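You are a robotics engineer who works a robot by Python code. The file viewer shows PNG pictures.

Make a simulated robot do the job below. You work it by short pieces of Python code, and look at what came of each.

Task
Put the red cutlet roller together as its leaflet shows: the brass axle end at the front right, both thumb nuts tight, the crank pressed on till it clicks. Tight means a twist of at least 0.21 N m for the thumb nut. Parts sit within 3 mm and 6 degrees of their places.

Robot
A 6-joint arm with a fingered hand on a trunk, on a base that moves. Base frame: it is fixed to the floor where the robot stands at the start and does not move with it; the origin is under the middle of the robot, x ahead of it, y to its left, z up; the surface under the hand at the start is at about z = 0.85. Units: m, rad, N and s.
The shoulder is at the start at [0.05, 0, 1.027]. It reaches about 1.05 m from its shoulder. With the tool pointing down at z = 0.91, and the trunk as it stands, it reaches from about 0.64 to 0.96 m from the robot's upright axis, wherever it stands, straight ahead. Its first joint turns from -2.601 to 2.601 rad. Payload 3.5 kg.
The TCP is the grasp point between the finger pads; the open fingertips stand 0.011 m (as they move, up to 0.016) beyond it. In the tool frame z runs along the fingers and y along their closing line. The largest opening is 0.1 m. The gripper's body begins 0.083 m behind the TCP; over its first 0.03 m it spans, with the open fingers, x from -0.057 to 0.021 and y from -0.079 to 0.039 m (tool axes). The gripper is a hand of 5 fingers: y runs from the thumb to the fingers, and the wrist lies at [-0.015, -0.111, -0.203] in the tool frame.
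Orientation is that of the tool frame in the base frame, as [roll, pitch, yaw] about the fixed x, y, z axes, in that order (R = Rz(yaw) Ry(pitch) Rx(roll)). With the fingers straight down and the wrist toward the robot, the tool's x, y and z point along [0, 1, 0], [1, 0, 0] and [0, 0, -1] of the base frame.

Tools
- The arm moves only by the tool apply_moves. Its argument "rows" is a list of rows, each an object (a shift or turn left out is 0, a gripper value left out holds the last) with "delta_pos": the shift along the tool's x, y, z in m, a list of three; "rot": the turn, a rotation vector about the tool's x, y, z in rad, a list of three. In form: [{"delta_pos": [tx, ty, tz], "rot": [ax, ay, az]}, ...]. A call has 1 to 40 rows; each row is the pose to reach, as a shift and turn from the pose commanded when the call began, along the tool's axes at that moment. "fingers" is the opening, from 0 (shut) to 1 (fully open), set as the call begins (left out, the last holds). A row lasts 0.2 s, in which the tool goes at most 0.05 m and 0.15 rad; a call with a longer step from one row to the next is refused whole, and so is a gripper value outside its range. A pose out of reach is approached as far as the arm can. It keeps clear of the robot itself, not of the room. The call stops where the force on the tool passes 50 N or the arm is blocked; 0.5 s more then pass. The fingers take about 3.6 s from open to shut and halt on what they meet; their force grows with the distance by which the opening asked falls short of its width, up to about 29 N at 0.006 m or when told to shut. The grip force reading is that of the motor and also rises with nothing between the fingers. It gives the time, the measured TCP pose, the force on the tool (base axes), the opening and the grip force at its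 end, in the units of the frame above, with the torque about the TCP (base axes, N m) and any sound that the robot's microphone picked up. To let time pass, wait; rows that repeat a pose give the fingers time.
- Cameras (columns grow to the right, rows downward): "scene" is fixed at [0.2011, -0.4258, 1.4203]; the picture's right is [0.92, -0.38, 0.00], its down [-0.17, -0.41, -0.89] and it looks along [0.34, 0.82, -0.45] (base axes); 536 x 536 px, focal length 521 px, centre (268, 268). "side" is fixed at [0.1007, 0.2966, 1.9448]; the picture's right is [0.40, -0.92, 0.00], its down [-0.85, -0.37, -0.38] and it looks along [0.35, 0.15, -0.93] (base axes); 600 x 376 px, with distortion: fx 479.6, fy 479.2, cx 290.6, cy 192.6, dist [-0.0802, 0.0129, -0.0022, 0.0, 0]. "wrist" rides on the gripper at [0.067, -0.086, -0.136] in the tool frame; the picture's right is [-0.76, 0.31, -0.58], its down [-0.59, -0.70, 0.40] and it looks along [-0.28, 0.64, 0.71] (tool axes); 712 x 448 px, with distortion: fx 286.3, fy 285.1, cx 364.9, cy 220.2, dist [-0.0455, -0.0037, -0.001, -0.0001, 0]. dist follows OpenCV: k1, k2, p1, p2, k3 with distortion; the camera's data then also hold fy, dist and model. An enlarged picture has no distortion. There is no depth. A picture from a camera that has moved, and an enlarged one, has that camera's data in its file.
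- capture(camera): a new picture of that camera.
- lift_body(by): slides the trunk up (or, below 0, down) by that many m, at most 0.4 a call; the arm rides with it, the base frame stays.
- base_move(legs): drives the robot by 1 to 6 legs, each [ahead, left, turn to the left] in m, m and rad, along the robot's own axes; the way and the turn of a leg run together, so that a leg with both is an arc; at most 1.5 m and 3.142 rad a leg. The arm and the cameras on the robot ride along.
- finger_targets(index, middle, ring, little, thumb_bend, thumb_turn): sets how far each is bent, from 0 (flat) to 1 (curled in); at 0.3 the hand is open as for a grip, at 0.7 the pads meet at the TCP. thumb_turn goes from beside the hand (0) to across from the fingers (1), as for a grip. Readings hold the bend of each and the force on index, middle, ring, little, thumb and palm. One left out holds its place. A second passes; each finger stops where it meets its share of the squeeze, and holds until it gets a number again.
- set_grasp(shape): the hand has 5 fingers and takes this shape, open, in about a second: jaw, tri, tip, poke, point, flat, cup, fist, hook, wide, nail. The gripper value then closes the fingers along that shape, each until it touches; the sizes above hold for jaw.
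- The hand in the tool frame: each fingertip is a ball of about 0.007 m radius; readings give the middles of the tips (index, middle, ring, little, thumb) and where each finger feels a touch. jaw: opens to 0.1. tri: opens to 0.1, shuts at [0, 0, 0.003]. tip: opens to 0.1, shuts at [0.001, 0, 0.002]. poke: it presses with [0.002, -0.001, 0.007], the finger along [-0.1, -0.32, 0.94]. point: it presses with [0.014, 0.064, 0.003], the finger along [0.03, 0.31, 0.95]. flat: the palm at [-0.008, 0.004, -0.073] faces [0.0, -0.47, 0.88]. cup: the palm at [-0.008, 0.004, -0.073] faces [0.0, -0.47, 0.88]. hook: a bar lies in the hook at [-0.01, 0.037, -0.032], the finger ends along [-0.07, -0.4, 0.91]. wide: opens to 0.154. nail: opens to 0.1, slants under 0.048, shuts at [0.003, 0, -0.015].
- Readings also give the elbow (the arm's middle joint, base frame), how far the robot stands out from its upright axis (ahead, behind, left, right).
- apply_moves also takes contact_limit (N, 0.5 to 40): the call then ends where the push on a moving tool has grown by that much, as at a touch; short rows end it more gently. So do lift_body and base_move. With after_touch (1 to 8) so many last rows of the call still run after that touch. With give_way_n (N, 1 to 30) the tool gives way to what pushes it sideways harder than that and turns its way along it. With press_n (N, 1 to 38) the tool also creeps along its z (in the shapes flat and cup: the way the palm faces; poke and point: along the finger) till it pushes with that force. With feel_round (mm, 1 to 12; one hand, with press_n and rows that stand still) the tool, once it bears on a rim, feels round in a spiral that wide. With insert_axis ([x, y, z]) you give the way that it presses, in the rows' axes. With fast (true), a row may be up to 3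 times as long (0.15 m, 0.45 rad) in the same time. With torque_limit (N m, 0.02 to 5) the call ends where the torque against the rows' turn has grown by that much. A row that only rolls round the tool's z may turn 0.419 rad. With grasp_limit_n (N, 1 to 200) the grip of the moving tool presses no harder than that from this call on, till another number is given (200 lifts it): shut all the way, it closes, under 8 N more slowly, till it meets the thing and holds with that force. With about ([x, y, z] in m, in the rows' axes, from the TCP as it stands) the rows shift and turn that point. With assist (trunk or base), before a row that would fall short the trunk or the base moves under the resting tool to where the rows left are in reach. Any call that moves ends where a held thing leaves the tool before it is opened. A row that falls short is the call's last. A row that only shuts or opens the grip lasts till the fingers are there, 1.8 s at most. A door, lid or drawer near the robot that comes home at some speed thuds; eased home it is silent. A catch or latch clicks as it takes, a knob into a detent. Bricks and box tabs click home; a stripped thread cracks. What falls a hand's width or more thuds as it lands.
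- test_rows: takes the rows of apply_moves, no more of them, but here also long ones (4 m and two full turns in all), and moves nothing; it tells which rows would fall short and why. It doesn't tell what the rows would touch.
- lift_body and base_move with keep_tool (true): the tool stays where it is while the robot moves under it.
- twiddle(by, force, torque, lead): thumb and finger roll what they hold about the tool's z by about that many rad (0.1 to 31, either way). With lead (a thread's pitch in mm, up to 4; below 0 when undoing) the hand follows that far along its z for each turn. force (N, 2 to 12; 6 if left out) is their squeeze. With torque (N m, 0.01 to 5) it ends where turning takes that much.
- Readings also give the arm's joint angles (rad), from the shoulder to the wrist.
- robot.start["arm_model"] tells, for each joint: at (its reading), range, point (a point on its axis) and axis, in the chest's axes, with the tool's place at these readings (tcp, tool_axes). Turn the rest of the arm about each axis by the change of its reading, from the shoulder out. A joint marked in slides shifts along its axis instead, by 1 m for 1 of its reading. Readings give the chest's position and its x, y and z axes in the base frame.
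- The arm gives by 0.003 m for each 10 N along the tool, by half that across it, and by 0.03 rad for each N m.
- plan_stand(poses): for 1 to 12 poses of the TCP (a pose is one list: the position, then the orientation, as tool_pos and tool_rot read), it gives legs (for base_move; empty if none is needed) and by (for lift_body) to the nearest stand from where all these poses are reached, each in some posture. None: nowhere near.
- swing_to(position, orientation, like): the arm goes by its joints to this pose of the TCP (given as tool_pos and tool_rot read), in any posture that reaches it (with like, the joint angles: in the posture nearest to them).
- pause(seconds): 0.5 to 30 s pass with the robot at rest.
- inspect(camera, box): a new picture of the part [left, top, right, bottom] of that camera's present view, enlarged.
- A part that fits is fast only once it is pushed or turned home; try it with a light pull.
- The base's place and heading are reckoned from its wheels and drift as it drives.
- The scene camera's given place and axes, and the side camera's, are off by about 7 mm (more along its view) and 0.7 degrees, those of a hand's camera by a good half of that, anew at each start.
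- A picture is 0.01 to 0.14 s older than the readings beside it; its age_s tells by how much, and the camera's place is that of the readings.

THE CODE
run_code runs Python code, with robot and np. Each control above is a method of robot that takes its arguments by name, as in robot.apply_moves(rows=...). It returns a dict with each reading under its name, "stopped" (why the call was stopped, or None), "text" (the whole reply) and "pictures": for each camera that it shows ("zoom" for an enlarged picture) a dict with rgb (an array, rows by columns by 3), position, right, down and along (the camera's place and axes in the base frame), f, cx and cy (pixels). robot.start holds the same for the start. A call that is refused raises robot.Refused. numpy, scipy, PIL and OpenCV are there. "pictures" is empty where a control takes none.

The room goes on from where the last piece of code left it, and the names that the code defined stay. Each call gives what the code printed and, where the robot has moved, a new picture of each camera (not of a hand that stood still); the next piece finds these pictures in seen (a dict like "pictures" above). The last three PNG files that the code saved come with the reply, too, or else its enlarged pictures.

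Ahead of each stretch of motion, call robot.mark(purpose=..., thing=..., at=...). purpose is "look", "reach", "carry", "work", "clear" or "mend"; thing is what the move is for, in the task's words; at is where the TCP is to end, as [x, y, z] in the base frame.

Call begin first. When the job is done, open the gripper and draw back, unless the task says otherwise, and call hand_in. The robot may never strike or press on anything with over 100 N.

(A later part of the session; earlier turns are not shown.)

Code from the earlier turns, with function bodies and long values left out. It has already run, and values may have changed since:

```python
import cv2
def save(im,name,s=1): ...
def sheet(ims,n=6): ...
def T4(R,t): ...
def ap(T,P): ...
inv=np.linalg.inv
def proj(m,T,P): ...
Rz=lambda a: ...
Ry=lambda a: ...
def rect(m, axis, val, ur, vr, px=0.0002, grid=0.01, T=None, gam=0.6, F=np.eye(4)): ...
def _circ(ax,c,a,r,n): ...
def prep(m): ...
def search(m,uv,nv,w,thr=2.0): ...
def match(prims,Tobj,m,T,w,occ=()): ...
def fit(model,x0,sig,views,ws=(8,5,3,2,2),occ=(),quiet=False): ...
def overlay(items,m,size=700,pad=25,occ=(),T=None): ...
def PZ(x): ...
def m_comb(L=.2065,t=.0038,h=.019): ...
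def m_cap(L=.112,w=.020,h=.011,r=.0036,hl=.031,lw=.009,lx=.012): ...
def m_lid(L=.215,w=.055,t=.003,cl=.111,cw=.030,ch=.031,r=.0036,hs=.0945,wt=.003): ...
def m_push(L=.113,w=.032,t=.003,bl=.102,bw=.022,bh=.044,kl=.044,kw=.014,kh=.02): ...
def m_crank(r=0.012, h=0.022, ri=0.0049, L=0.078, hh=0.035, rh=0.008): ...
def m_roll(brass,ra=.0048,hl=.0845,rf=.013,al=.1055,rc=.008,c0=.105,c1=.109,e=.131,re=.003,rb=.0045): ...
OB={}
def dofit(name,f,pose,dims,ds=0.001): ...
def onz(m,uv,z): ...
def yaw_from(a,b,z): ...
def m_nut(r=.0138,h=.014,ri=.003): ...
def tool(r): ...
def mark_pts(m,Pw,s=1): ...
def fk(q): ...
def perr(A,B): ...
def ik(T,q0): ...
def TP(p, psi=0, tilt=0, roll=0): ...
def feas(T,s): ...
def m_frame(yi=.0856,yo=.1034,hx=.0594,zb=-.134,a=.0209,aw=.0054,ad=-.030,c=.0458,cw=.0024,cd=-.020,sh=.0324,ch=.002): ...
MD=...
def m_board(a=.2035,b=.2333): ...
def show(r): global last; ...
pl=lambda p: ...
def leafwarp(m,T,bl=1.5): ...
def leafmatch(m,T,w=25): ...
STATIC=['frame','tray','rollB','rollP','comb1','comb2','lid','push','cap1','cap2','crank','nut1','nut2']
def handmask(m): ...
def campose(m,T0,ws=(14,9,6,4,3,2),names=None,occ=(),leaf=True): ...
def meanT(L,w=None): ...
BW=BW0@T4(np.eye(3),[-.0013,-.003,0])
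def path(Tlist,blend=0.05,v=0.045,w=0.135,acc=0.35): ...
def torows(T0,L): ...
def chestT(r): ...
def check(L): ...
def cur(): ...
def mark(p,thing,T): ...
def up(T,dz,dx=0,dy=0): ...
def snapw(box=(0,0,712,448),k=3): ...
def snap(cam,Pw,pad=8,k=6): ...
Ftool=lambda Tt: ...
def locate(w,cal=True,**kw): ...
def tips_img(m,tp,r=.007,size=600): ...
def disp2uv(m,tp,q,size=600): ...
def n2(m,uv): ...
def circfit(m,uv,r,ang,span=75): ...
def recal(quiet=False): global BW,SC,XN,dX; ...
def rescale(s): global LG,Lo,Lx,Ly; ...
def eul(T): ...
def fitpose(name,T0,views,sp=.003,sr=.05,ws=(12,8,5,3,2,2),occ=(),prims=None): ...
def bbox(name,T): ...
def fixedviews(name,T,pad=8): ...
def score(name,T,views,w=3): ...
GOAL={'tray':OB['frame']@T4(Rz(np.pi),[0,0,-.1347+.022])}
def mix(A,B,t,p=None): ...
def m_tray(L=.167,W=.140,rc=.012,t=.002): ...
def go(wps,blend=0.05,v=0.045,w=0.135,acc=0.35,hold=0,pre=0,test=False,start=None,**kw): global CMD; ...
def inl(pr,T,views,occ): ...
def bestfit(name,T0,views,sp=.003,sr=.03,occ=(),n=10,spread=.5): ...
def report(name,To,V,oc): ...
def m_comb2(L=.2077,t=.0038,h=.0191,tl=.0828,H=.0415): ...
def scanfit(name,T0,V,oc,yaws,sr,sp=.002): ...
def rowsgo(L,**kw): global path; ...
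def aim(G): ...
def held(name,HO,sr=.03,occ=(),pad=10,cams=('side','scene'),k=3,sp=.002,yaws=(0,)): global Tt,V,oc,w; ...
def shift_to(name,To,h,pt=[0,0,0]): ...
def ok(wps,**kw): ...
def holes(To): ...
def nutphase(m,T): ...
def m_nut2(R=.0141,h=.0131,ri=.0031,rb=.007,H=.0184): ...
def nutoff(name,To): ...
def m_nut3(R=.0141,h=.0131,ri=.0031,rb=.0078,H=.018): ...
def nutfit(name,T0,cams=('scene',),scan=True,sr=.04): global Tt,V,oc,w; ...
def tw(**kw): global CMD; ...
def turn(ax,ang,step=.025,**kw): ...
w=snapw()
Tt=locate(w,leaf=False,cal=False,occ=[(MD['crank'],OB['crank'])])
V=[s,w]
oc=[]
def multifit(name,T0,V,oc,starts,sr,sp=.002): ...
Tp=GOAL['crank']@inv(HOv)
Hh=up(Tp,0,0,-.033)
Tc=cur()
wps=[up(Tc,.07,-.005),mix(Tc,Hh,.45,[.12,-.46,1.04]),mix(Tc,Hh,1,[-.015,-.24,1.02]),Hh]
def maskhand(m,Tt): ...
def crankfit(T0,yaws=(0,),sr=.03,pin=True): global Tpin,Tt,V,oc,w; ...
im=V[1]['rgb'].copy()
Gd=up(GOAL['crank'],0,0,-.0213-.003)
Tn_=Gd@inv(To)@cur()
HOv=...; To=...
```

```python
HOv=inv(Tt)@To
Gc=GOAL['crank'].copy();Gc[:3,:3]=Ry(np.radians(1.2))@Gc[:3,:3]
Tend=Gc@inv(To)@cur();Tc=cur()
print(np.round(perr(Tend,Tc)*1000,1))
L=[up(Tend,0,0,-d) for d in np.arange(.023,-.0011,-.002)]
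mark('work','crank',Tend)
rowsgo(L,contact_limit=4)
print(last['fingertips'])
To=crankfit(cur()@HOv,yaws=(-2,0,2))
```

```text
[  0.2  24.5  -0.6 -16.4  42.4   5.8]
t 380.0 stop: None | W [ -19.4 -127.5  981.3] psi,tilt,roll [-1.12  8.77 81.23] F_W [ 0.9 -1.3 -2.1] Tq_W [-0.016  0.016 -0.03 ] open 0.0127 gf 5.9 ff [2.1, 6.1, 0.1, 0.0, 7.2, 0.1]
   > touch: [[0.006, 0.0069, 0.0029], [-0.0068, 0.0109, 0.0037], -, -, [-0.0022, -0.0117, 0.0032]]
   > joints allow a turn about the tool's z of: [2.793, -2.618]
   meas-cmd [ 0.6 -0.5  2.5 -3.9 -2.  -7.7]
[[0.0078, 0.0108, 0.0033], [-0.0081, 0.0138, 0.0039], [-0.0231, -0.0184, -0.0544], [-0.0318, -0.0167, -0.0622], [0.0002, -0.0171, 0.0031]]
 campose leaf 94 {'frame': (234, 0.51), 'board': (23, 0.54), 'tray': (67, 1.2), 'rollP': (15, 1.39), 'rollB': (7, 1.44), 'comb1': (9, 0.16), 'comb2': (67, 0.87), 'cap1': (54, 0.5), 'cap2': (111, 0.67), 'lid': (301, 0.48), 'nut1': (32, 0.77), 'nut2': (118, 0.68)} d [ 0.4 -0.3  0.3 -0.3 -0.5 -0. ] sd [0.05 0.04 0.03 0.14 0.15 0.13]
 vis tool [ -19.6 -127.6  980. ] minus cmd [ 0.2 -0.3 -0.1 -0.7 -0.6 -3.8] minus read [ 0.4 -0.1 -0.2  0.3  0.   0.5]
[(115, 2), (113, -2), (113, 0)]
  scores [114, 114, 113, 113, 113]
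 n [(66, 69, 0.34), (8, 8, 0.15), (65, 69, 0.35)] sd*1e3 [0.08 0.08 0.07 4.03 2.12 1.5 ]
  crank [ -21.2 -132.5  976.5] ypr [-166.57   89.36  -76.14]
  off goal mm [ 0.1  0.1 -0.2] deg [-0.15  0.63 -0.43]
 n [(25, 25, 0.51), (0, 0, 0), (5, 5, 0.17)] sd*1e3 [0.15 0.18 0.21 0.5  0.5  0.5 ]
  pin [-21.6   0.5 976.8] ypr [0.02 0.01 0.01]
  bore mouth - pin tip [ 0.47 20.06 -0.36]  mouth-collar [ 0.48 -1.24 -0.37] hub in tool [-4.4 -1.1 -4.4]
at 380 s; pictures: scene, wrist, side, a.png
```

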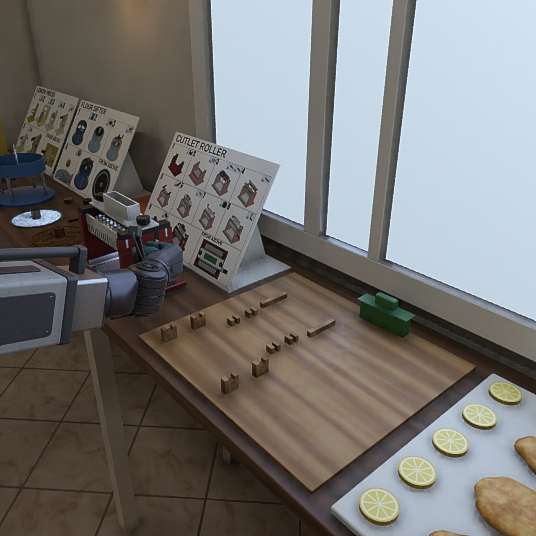

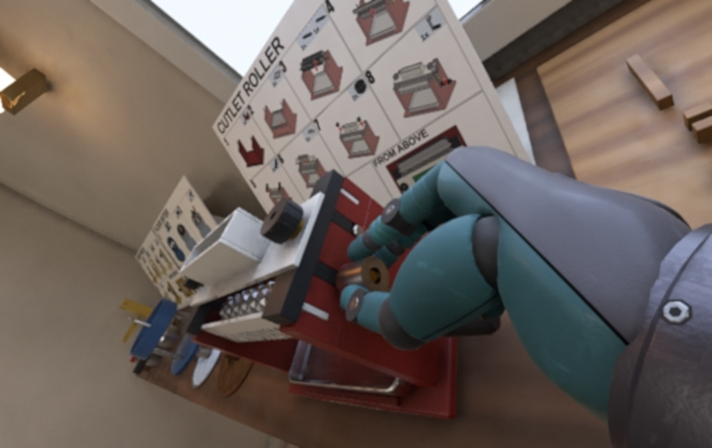

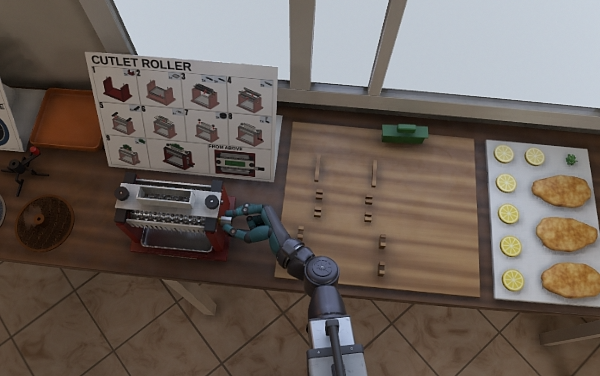

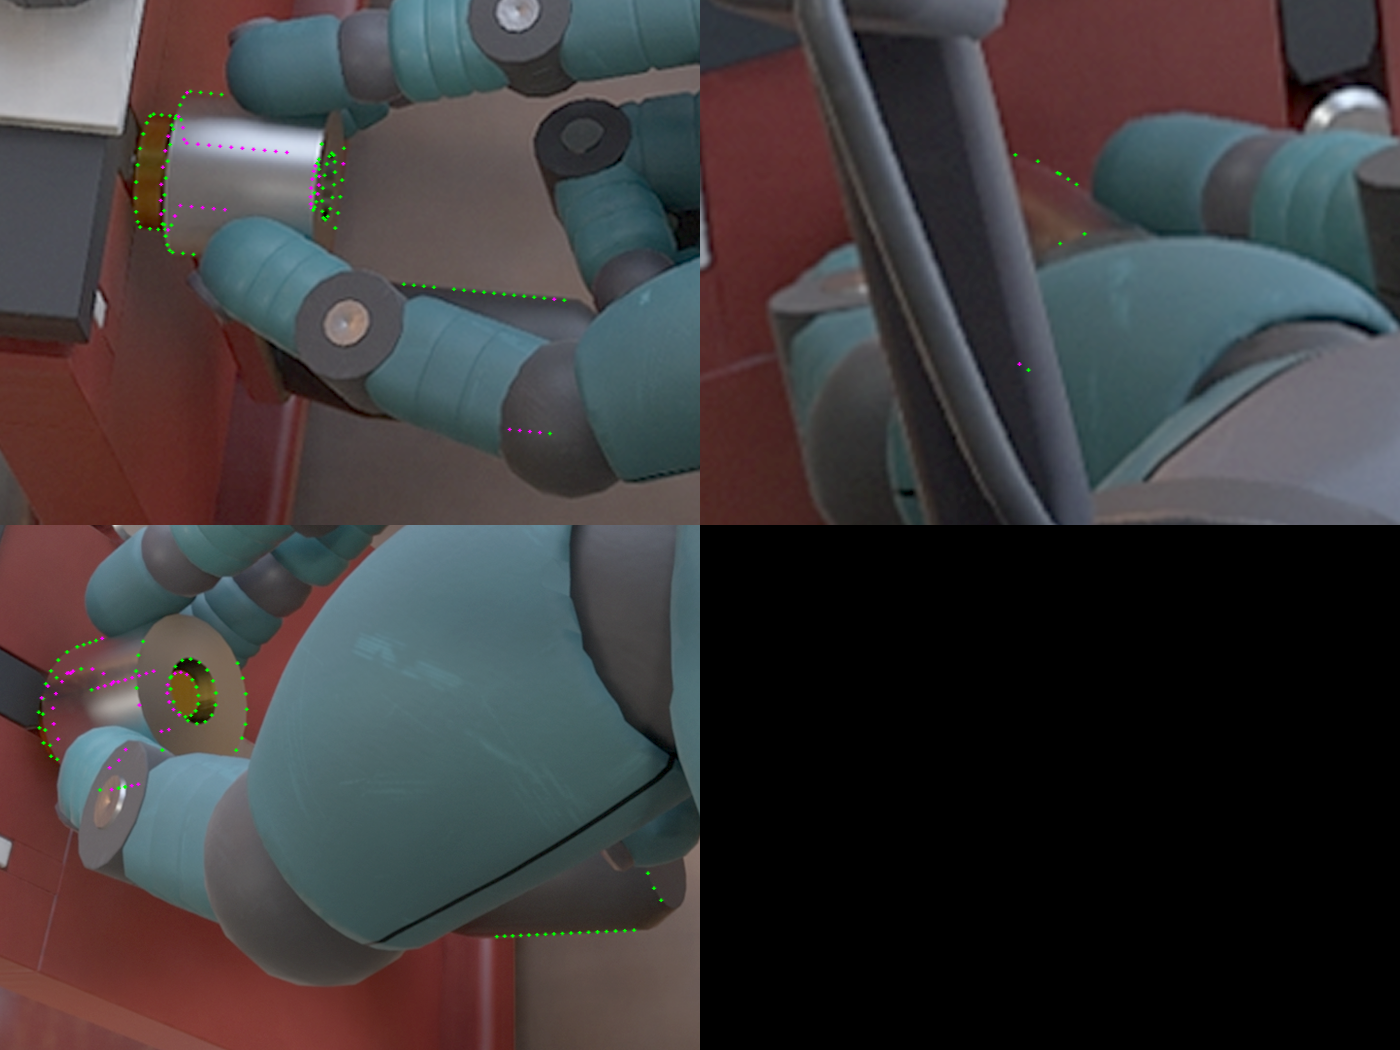

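```python
HOv=inv(Tt)@To
mark('work','crank',up(cur(),0,0,.002))
go([],hold=1,fingers=0.0,grasp_limit_n=200)
print(last['fingertips'])
Tc=cur()
L=[up(Tc,-.0005,0,.001*i) for i in range(1,9)]
rowsgo(L,contact_limit=15)
print(last['fingertips'])
To=crankfit(up(To,0,0,.0015),yaws=(-4,-2,0,2))
Vf=fixedviews('frame',OB['frame']);Tf=fitpose('frame',OB['frame'],Vf[:1],sp=.002,sr=.005,occ=[(MD[j],OB[j]) for j in STATIC if j!='frame'])
```

```text
t 380.9 stop: None | W [ -19.4 -127.4  981.8] psi,tilt,roll [-1.12  8.77 81.23] F_W [-0.5 -1.7  2. ] Tq_W [-0.   -0.   -0.01] open 0.0095 gf 29.5 ff [14.3, 18.3, 0.1, 0.0, 28.4, 0.1]
   > mean force: [0.49, -2.18, -0.38]
   > touch: [[0.0067, 0.0073, 0.0028], [-0.0081, 0.0102, 0.0039], -, -, [-0.0015, -0.0109, 0.0029]]
   > joints allow a turn about the tool's z of: [2.793, -2.618]
   meas-cmd [ 0.4 -0.2  1.7 -3.1 -1.6 -6.2]
[[0.0078, 0.0108, 0.0033], [-0.009, 0.0147, 0.0043], [-0.0231, -0.0184, -0.0544], [-0.0334, -0.0183, -0.0614], [-0.0008, -0.0152, 0.002]]
t 382.8 stop: None | W [ -19.7 -124.7  980.8] psi,tilt,roll [-1.1   8.77 81.4 ] F_W [ -3.2 -15.9   5.4] Tq_W [ 0.01  -0.003  0.07 ] open 0.0099 gf 29.0 ff [14.5, 18.5, 0.1, 0.0, 33.2, 0.0]
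   > touch: [[0.0048, 0.0063, 0.0032], [-0.0072, 0.0101, 0.0042], -, -, [-0.0011, -0.0106, 0.0028]]
   > joints allow a turn about the tool's z of: [2.793, -2.618]
   > heard: snap
   meas-cmd [-0.2 -5.3  0.4  0.4 -1.2 -5.2]
[[0.0074, 0.0115, 0.0024], [-0.0094, 0.0127, 0.0041], [-0.0231, -0.0184, -0.0544], [-0.0334, -0.0183, -0.0614], [-0.0008, -0.0152, 0.002]]
 campose leaf 92 {'frame': (235, 0.48), 'board': (23, 0.54), 'tray': (65, 0.96), 'rollP': (16, 1.49), 'rollB': (6, 0.52), 'comb1': (9, 0.17), 'comb2': (67, 0.91), 'cap1': (55, 0.44), 'cap2': (111, 0.71), 'lid': (299, 0.48), 'nut1': (31, 0.81), 'nut2': (118, 0.67)} d [-1.  -0.5 -0.3 -0.7 -1.3 -1.2] sd [0.05 0.04 0.03 0.13 0.15 0.13]
 vis tool [ -19.1 -125.4  980.9] minus cmd [ 0.6 -0.7  0.1  1.5 -0.3 -3.4] minus read [-0.2  0.5  1.2  0.2 -0.7  1.8]
[(100, -4), (99, -2), (80, 2), (79, 0)]
  scores [100, 99, 99, 99, 99]
 n [(67, 67, 0.46), (5, 5, 0.1), (60, 66, 0.32)] sd*1e3 [0.08 0.09 0.08 4.51 2.25 1.72]
  crank [ -20.4 -131.2  976.8] ypr [-178.18   87.08  -88.63]
  off goal mm [0.8 1.3 0.1] deg [-0.08  2.92  0.46]
 n [(25, 26, 0.58), (0, 0, 0), (9, 15, 0.74)] sd*1e3 [0.18 0.13 0.24 0.5  0.5  0.5 ]
  pin [-21.8  -1.5 976.3] ypr [0.02 0.01 0.01]
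  bore mouth - pin tip [ 1.09 23.28  0.47]  mouth-collar [1.1  1.98 0.47] hub in tool [-5.  -0.6 -5.1]
 n [(275, 279, 0.23)] sd*1e3 [0.17 0.15 0.75 1.68 2.03 0.42]
  frame [  -0.1    0.  1000. ] ypr [ 0.07  0.01 -0.  ]
at 383 s; pictures: scene, wrist, side, a.png
```

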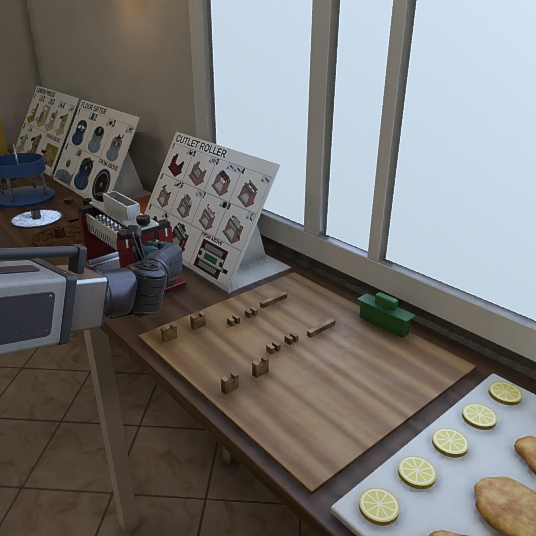

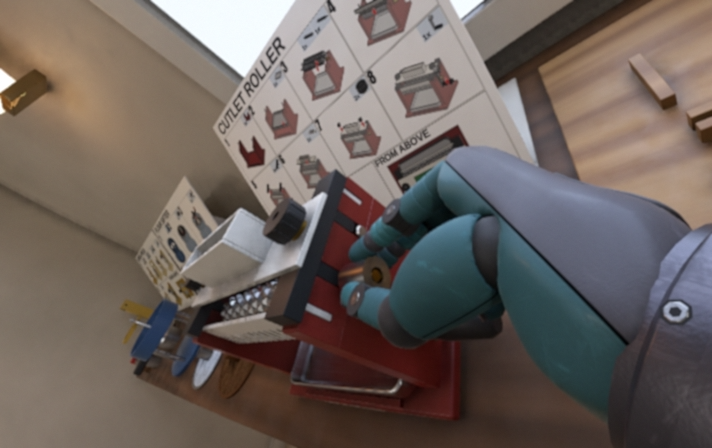

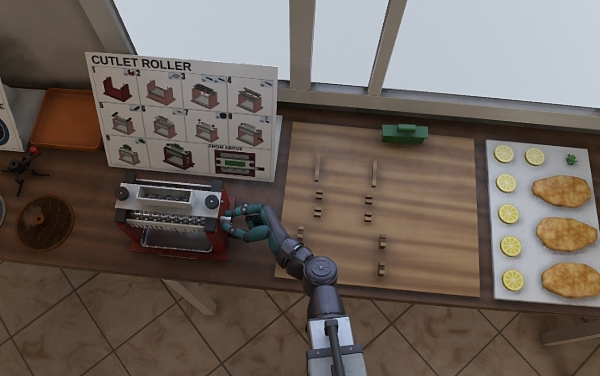

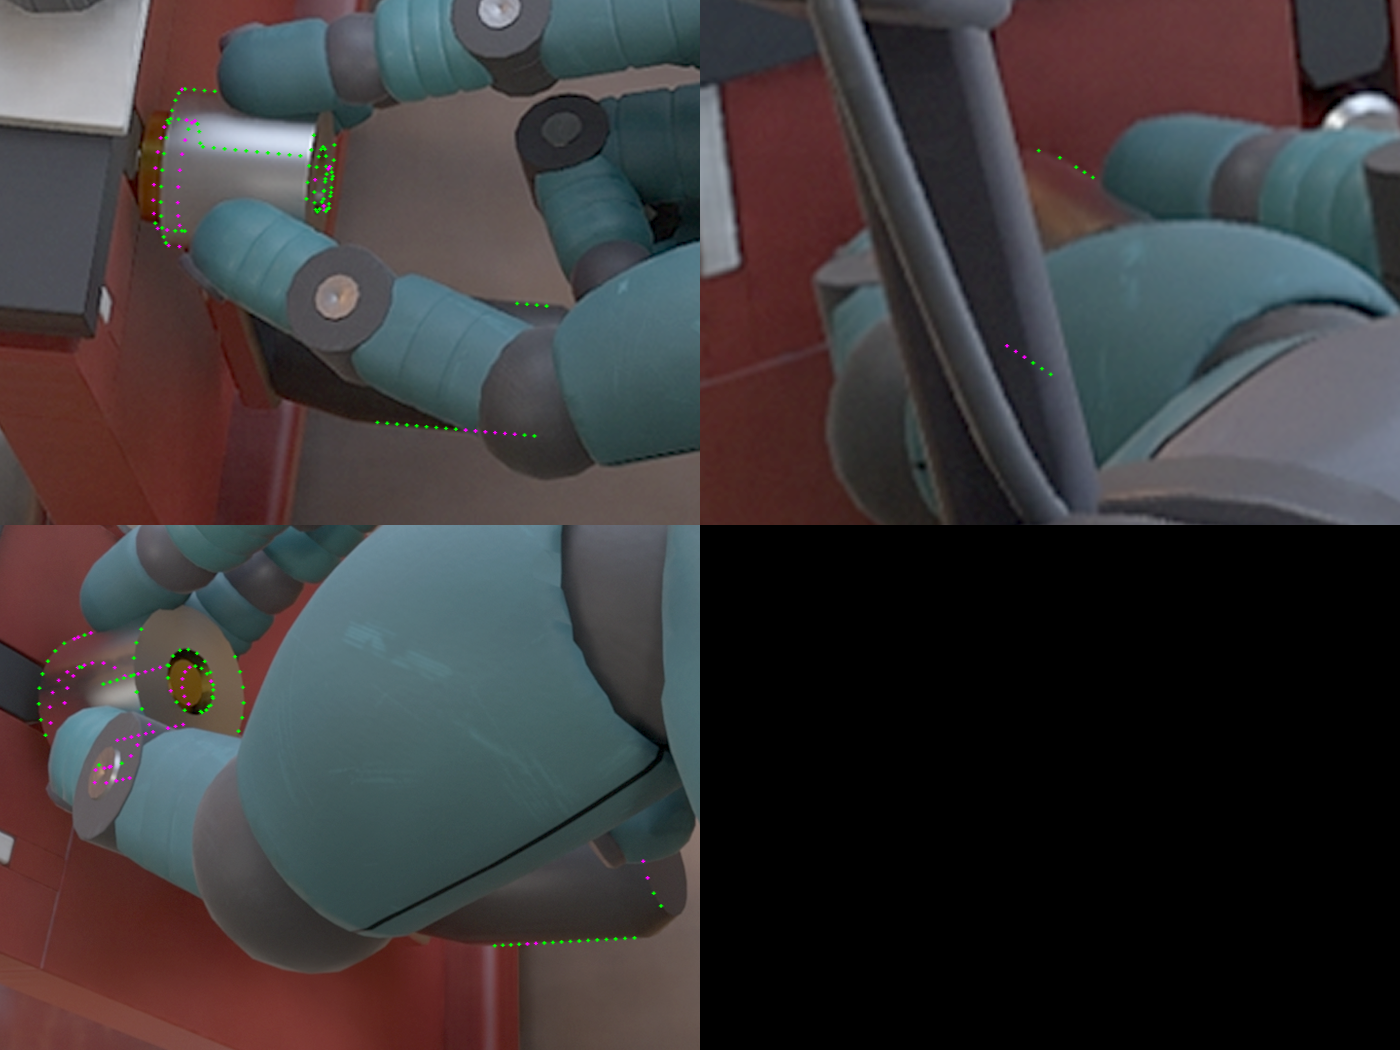

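```python
CMD=BW@L[-1];Tc=cur();Tpress=Tc.copy()
pv=T4(np.eye(3),To[:3,3]);Tq_=up(pv@T4(Ry(np.radians(-2.0)),[0,0,0])@inv(pv)@Tc,.0004,-.0004,-.0088)
mark('work','crank',Tq_)
L=[mix(Tc,Tq_,t) for t in(.3,.6,.8,1,1,1)]
rowsgo(L);CMD=BW@L[-1]
To=crankfit(up(GOAL['crank'],0,0,-.0005),yaws=(-4,-2,0,2),pin=False)
```

```text
t 384.3 stop: None | W [ -19.9 -127.5  981.1] psi,tilt,roll [-0.78  6.96 81.61] F_W [2.  1.3 6.5] Tq_W [ 0.057 -0.018  0.01 ] open 0.0112 gf 29.5 ff [12.7, 18.8, 0.0, 0.0, 28.1, 0.0]
   > mean force: [1.56, 0.86, 6.01]
   > touch: [[0.0054, 0.007, 0.0033], [-0.0086, 0.0103, 0.004], -, -, [-0.0014, -0.0102, 0.0038]]
   > joints allow a turn about the tool's z of: [2.793, -2.618]
   meas-cmd [0.2 0.7 0.2 3.6 2.  0. ]
 campose leaf 92 {'frame': (233, 0.5), 'board': (23, 0.56), 'tray': (62, 0.98), 'rollP': (13, 1.32), 'comb1': (9, 0.08), 'comb2': (67, 0.88), 'cap1': (54, 0.42), 'cap2': (112, 0.72), 'lid': (299, 0.48), 'nut1': (29, 0.95), 'nut2': (116, 0.6)} d [-0.   0.2 -0.1  2.   0.1 -0. ] sd [0.05 0.04 0.03 0.14 0.15 0.13]
 vis tool [ -20.  -126.6  980.6] minus cmd [ 0.1  1.6 -0.2  3.9  3.1  0.2] minus read [ 0.1 -0.1  0.1  0.4 -1.4 -1.4]
[(104, -2), (104, 0), (87, -4), (83, 2)]
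  scores [105, 105, 104, 104, 104]
 n [(63, 65, 0.38), (11, 11, 0.21), (65, 69, 0.33)] sd*1e3 [0.08 0.08 0.07 4.68 2.03 1.69]
  crank [ -20.8 -131.3  976.8] ypr [-175.4    88.4   -85.43]
  off goal mm [0.5 1.2 0.1] deg [-0.13  1.59  0.04]
  bore mouth - pin tip [ 0.93 23.17  0.42]  mouth-collar [0.93 1.87 0.41] hub in tool [-4.5 -0.3 -4.2]
at 384 s; pictures: scene, wrist, side, a.png
```

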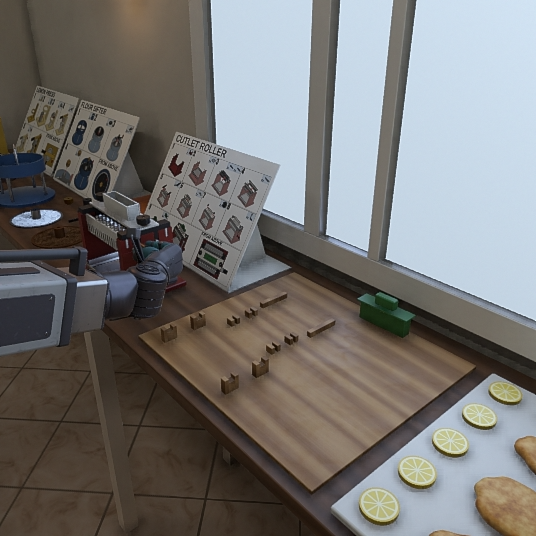

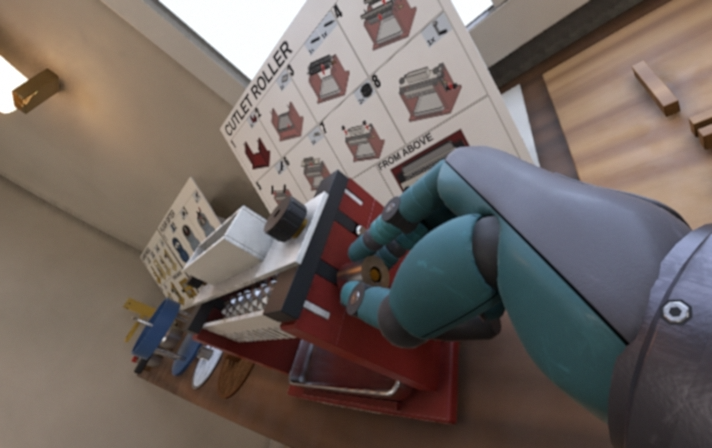

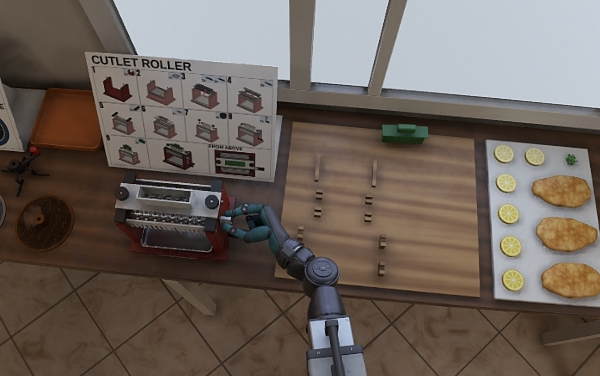

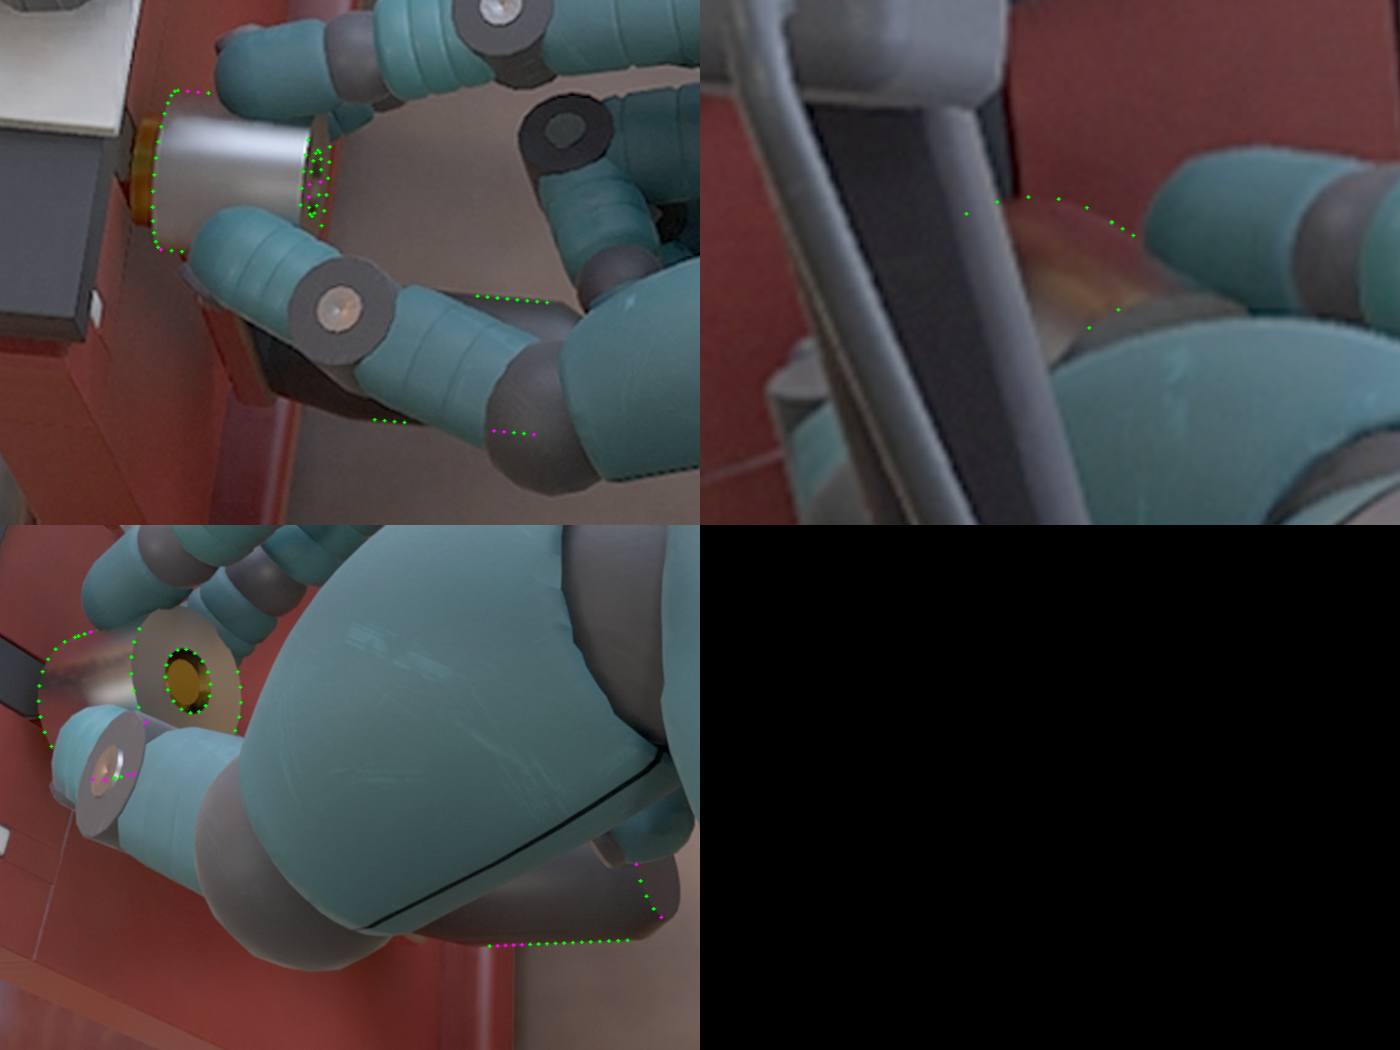

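```python
Tc=cur();Tq_=up(Tc,.0008,0,-.0042)
L=[mix(Tc,Tq_,t) for t in(.35,.7,1,1,1)]
rowsgo(L);CMD=BW@L[-1]
To=crankfit(up(GOAL['crank'],0,0,-.0005),yaws=(-4,-2,0,2),pin=False)
sv=snap('side',np.array([[-.0213,-.135,.99],[-.0213,-.085,.965]]),4);save(rect(sv,'z',.9767,(-.07,-.145),(-.045,.005),px=.0001),'b.png')
```

```text
t 385.5 stop: None | W [ -20.5 -129.4  981.4] psi,tilt,roll [-0.79  7.04 81.52] F_W [1.6 7.6 1.7] Tq_W [ 0.019 -0.006 -0.01 ] open 0.0111 gf 29.0 ff [9.6, 20.1, 0.1, 0.1, 27.2, 0.0]
   > mean force: [0.48, 6.46, 2.94]
   > touch: [[0.0051, 0.0082, 0.0029], [-0.0077, 0.0102, 0.004], -, -, [-0.0012, -0.0111, 0.0024]]
   > joints allow a turn about the tool's z of: [2.793, -2.618]
   meas-cmd [-0.4  3.  -0.3  2.2  3.4  0. ]
 campose leaf 92 {'frame': (229, 0.49), 'board': (23, 0.64), 'tray': (63, 0.95), 'rollP': (12, 1.27), 'rollB': (1, 1.5), 'comb1': (9, 0.08), 'comb2': (67, 0.81), 'cap1': (51, 0.49), 'cap2': (111, 0.65), 'lid': (296, 0.49), 'nut1': (32, 0.85), 'nut2': (117, 0.57)} d [ 0.8 -0.5 -0.3  0.6  1.5  1.7] sd [0.05 0.05 0.04 0.14 0.16 0.13]
 vis tool [ -20.7 -128.8  981.1] minus cmd [-0.7  3.5 -0.6  3.   3.2  0.7] minus read [ 0.5 -1.  -0.3 -0.   1.2 -2. ]
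[(103, -2), (103, 0), (88, -4), (83, 2)]
  scores [103, 103, 103, 103, 103]
 n [(58, 63, 0.29), (9, 9, 0.2), (65, 70, 0.35)] sd*1e3 [0.08 0.08 0.07 4.51 2.08 1.67]
  crank [ -21.6 -133.3  976.8] ypr [-175.57   88.78  -85.18]
  off goal mm [-0.3 -0.7  0.1] deg [-0.1   1.21 -0.39]
  bore mouth - pin tip [ 0.29 21.25  0.44]  mouth-collar [ 0.3  -0.05  0.43] hub in tool [-5.  -0.2 -3.8]
at 386 s; pictures: scene, wrist, side, a.png, b.png
```

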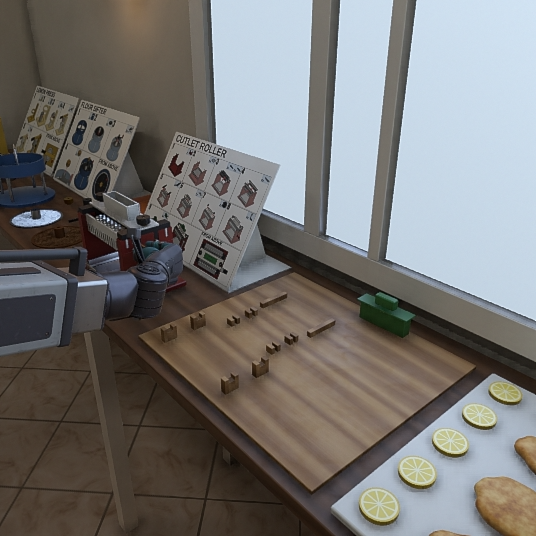

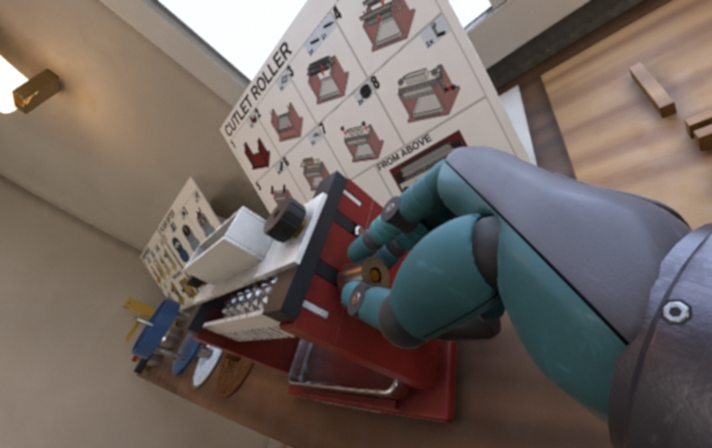

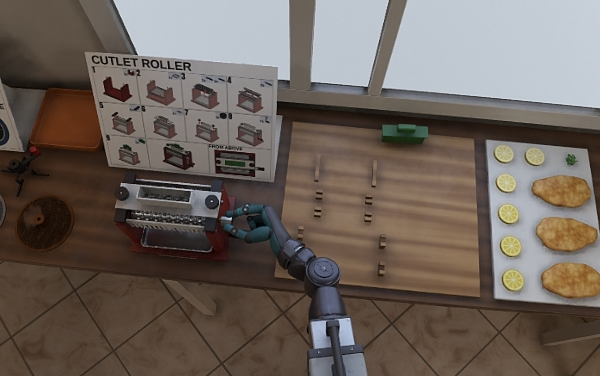

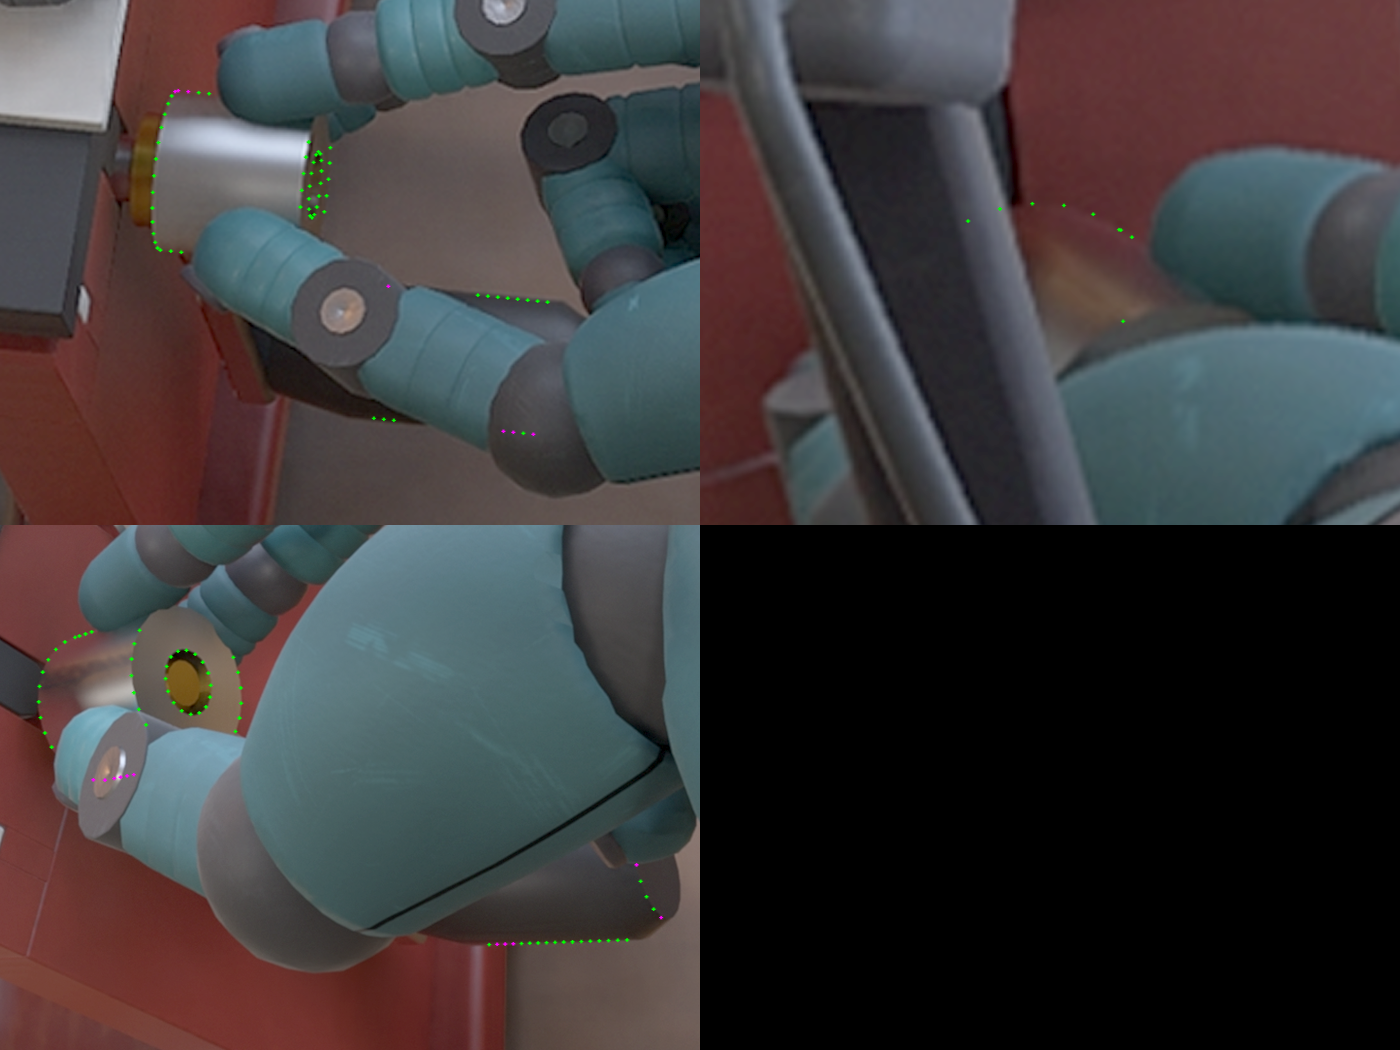

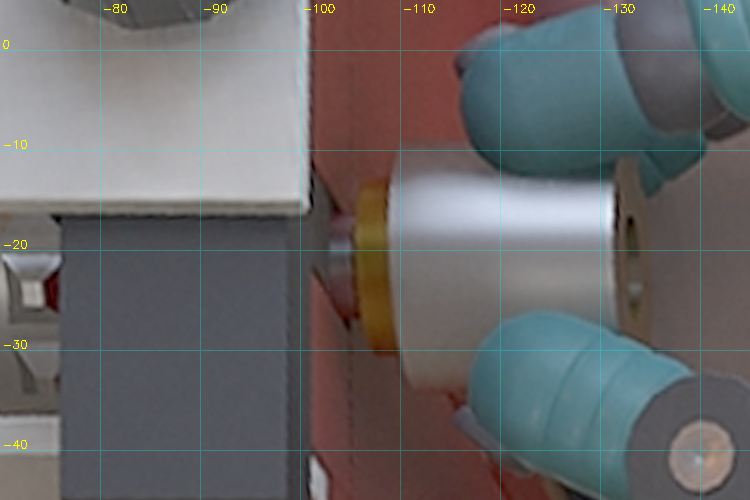

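```python
Tc=cur();Tq_=up(Tc,.0004,0,.0046)
rowsgo([mix(Tc,Tq_,t) for t in(.6,1)])
mark('clear','crank',up(cur(),.03,0,-.05))
go([],hold=1,fingers=.36)
Tg=TP(OB['push'][:3,3]+[0,0,.0165],2.77,-1)@T4(np.eye(3),[0,.001,0])
Hp=up(Tg,.03,-.003);Tc=cur()
wps=[up(Tc,.015,0,-.055),mix(Tc,Hp,.45,[.09,-.34,1.05]),up(Hp,.04,-.02),Hp]
bl=[.03,.12,.035]
for T in path([Tc]+wps,blend=bl): print(np.round(T[:3,3],3),'wrist',np.round(ap(T,[-.015,-.111,-.203]),3),'cam',np.round(ap(T,[.067,-.086,-.136]),3))
if ok(wps,blend=bl):
    mark('reach','pusher',Tg)
    go(wps,blend=bl)
    To=GOAL['crank'].copy();Vs=fixedviews('crank',To)[:1]
    oc=[(MD[j],OB[j]) for j in('frame','cap2','lid')]
    To=scanfit('crank',To,Vs,oc,(-4,-2,0,2,4),[.005,.005,.04],.0007);print(np.round(perr(To,GOAL['crank'])*[1e3,1e3,1e3,57.3,57.3,57.3],1))
    OB['crank']=To.copy();STATIC.append('crank')
    w=snapw();Tt=locate(w,leaf=False,cal=False)
    print('flange in tool',np.round((inv(Tt)@OB['push'])[:3,3]*1000,1))
    V=fixedviews('push',OB['push'],30)+[w]
    save(sheet([overlay([(MD['push'],OB['push'])],m,pad=150) for m in V]+[overlay([(MD['crank'],To)],Vs[0],pad=60,occ=oc)],2),'a.png')
```

```text
t 386.1 stop: None | W [ -20.6 -127.7  980.9] psi,tilt,roll [-0.91  7.08 81.56] F_W [-1.5 -1.8  4. ] Tq_W [-0.01   0.035 -0.03 ] open 0.0081 gf 29.2 ff [13.6, 23.2, 0.0, 0.1, 28.6, 0.1]
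   > touch: [[0.0039, 0.0071, 0.0029], [-0.0077, 0.0105, 0.0031], -, -, [-0.0024, -0.0109, 0.0025]]
   > joints allow a turn about the tool's z of: [2.793, -2.618]
   meas-cmd [-0.5  0.1 -1.2  2.8  4.1 -2.1]
t 388.4 stop: None | W [ -19.9 -126.4  982.3] psi,tilt,roll [-0.8  7.1 81.5] F_W [-0.2 -0.   0.3] Tq_W [ 0.01  -0.003 -0.   ] open 0.0356 gf 0.1 ff [0.0, 0.0, 0.0, 0.0, 0.0, 0.1]
   > mean force: [0.21, -0.4, 1.11]
   > joints allow a turn about the tool's z of: [2.793, -2.618]
   meas-cmd [0.4 1.3 0.8 1.2 3.6 0.4]
[-0.02  -0.139  0.985] wrist [-0.131 -0.34   1.014] cam [-0.097 -0.262  1.081]
[-0.019 -0.166  0.993] wrist [-0.131 -0.367  1.022] cam [-0.096 -0.289  1.089]
[-0.005 -0.203  1.004] wrist [-0.115 -0.402  1.049] cam [-0.082 -0.319  1.11 ]
[ 0.018 -0.236  1.015] wrist [-0.091 -0.429  1.085] cam [-0.059 -0.337  1.134]
[ 0.041 -0.269  1.026] wrist [-0.067 -0.452  1.12 ] cam [-0.037 -0.355  1.157]
[ 0.064 -0.302  1.035] wrist [-0.042 -0.472  1.151] cam [-0.014 -0.37   1.175]
[ 0.089 -0.334  1.039] wrist [-0.017 -0.489  1.175] cam [ 0.01  -0.384  1.186]
[ 0.115 -0.365  1.037] wrist [ 0.009 -0.502  1.192] cam [ 0.035 -0.396  1.189]
[ 0.143 -0.395  1.031] wrist [ 0.036 -0.511  1.2  ] cam [ 0.06  -0.407  1.184]
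[ 0.171 -0.425  1.021] wrist [ 0.063 -0.519  1.203] cam [ 0.087 -0.417  1.173]
[ 0.2   -0.454  1.01 ] wrist [ 0.09  -0.525  1.202] cam [ 0.113 -0.428  1.159]
[ 0.228 -0.484  1.   ] wrist [ 0.117 -0.53   1.198] cam [ 0.139 -0.439  1.143]
[ 0.256 -0.509  0.984] wrist [ 0.143 -0.533  1.185] cam [ 0.165 -0.449  1.12 ]
[ 0.271 -0.513  0.961] wrist [ 0.157 -0.534  1.162] cam [ 0.179 -0.451  1.095]
[ 0.277 -0.513  0.95 ] wrist [ 0.163 -0.534  1.151] cam [ 0.185 -0.451  1.084]
 rows 15 q end [-0.1797  1.5388  0.      0.3028  0.1426 -0.8877 -0.2337] margin [2.0684 0.5871 0.0288 1.218  0.9662 2.7402]
every row is in reach

t 391.9 stop: None | W [ 277.8 -513.9  949.7] psi,tilt,roll [ 2.73 -1.11  0.17] F_W [ 0.1 -0.9  1. ] Tq_W [-0.022  0.028  0.01 ] open 0.0356 gf 0.1 ff [0.0, 0.0, 0.0, 0.0, 0.1, 0.1]
   > joints allow a turn about the tool's z of: [1.047, -0.524]
   meas-cmd [ 1.2 -0.4 -0.2  3.  -1.8 -0.7]
[(108, -2), (107, 0), (91, -4), (91, 2)]
  scores [109, 108, 108, 108, 106]
 n [(139, 142, 0.2)] sd*1e3 [0.64 0.23 0.12 3.66 1.4  1.93]
  crank [ -21.5 -133.   977.1] ypr [-173.86   89.41  -83.78]
[-0.2 -0.4  0.5 -0.1  0.6 -0.1]
 campose leaf 0 {'push': (134, 0.46), 'board': (22, 0.34)} d [-0.  -0.2 -0.5 -0.2  0.4 -0.9] sd [0.28 0.32 0.2  1.42 1.29 0.57]
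 vis tool [ 278.  -513.3  949.2] minus cmd [ 0.8  0.3 -0.6  1.8 -0.5  2.3] minus read [-0.2  0.2  0.5 -0.9  0.1  0.3]
flange in tool [-0.3 -0.3 45.8]
at 392 s; pictures: scene, wrist, side, a.png
```

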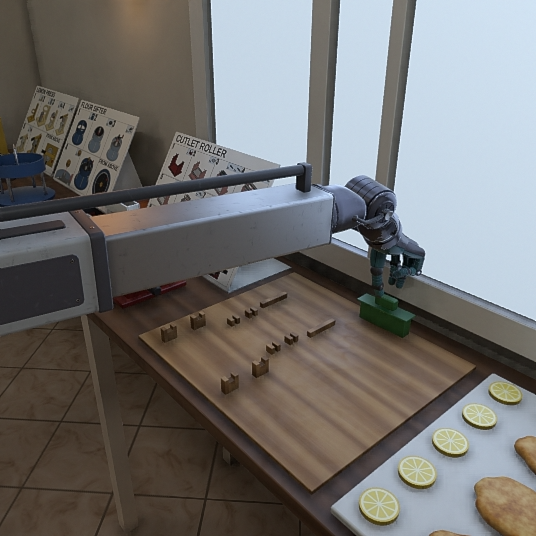

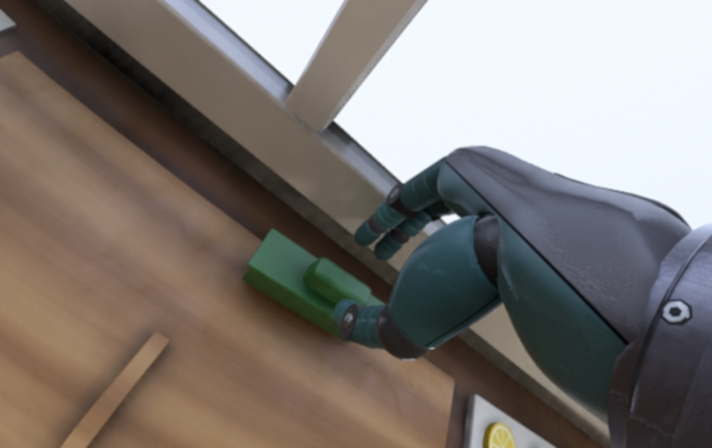

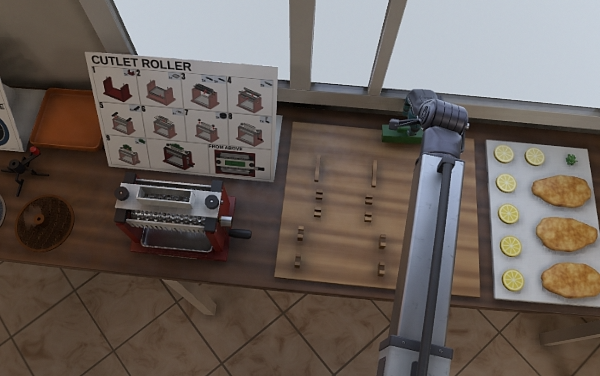

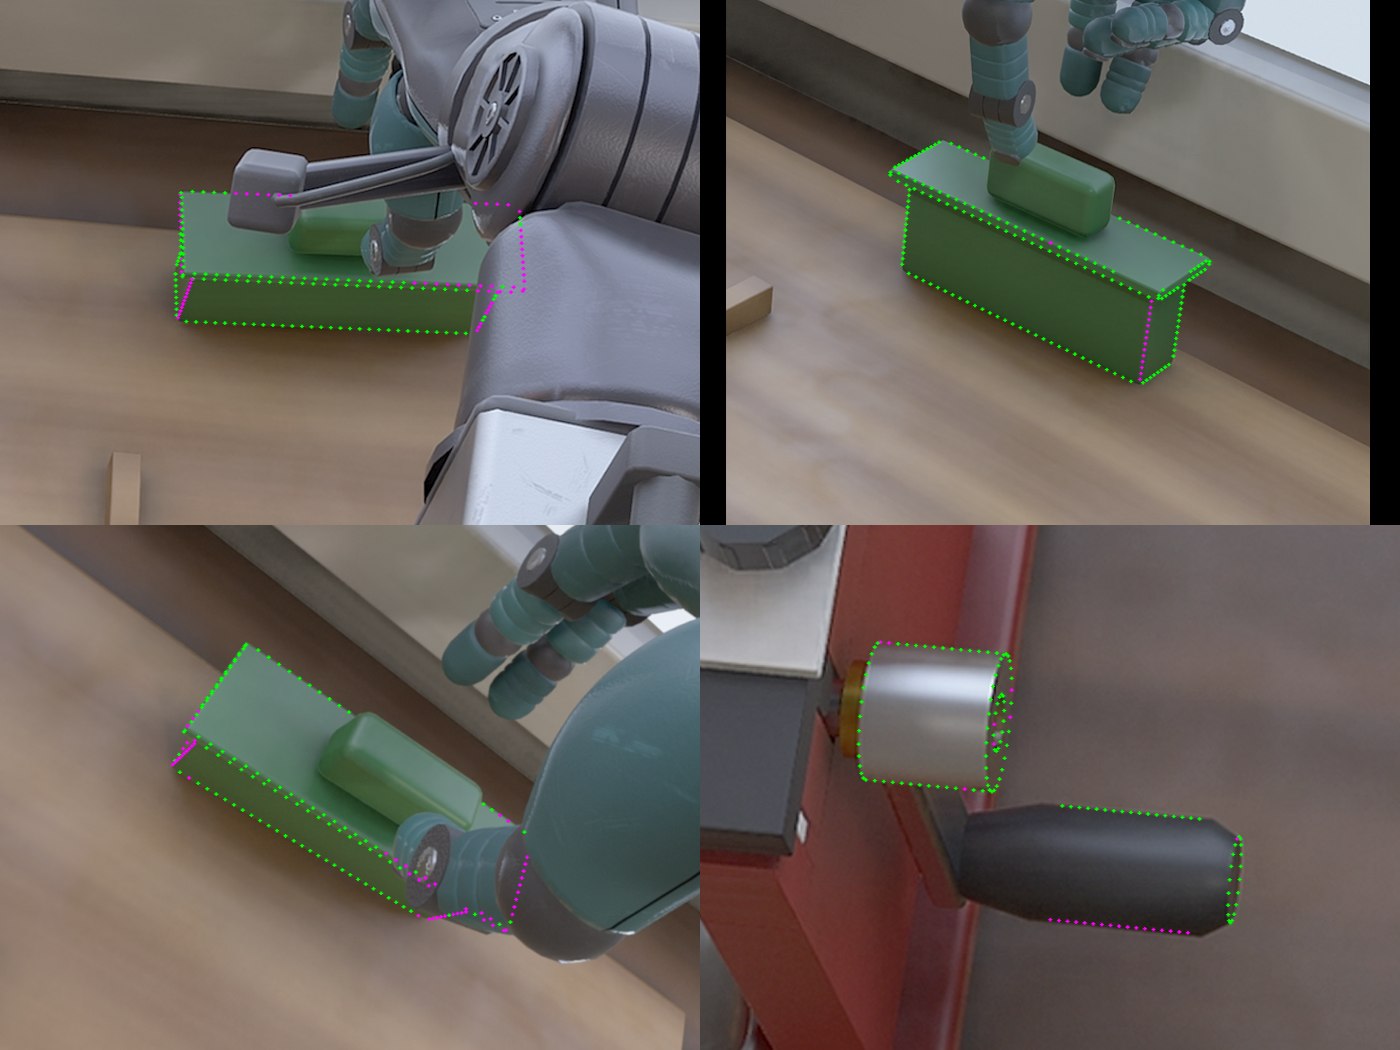

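```python
Tg=TP(OB['push'][:3,3]+[0,0,.0158],2.77,-.5)@T4(np.eye(3),[0,.001,0])
Ta=aim(Tg)
go([Ta],v=.015,fingers=.28,contact_limit=5)
if not last['stopped']:
    go([],hold=1,fingers=.05,grasp_limit_n=12)
    print(last['fingertips'])
    STATIC.remove('push')
    GOAL['push']=OB['lid']@T4(np.eye(3),[0,0,.0319+.0035])
    s=snap('scene',bbox('push',OB['push']),10)
    To=fitpose('push',OB['push'],[s],sp=[.002,.002,.0003],sr=.02)
    HOv=inv(inv(BW)@tool(last))@To;print(HOv)
    save(overlay([(MD['push'],To)],s,pad=120),'a.png')
```

```text
t 394.2 stop: None | W [ 279.6 -512.2  918.6] psi,tilt,roll [ 2.79 -0.71 -0.29] F_W [-0.3  0.6 -0.4] Tq_W [-0.01   0.003  0.01 ] open 0.0247 gf 0.1 ff [0.0, 0.1, 0.0, 0.1, 0.0, 0.0]
   > joints allow a turn about the tool's z of: [0.873, -0.349]
   meas-cmd [ 0.9  1.6 -1.3 -4.  -4.1  1.5]
t 395.5 stop: None | W [ 279.6 -512.1  918.4] psi,tilt,roll [ 2.79 -0.71 -0.29] F_W [-0.2 -0.7  1.1] Tq_W [ 0.026 -0.019 -0.02 ] open 0.0126 gf 12.2 ff [6.1, 5.0, 0.0, 0.0, 11.1, 0.0]
   > mean force: [-0.09, 0.16, -0.03]
   > touch: [[0.0088, 0.008, 0.0031], [-0.0091, 0.0078, 0.0031], -, -, [0.0004, -0.0077, 0.0033]]
   > joints allow a turn about the tool's z of: [0.873, -0.349]
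   meas-cmd [ 0.5  0.9 -0.8 -3.2 -3.3  1.2]
[[0.0083, 0.0121, 0.0025], [-0.0095, 0.0137, 0.0031], [-0.0228, -0.0181, -0.0462], [-0.0306, -0.0173, -0.0549], [0.0003, -0.0128, 0.0021]]
 n [(185, 195, 0.24)] sd*1e3 [0.39 0.23 0.27 1.38 2.73 2.44]
  push [ 278.4 -513.4  903.4] ypr [ 2.    1.39 -0.07]
[[-0.0137  0.9999 -0.0042 -0.0012]
 [ 0.9992  0.0138  0.0367 -0.0014]
 [ 0.0367 -0.0037 -0.9993  0.0151]
 [ 0.      0.      0.      1.    ]]
at 395 s; pictures: scene, wrist, side, a.png
```

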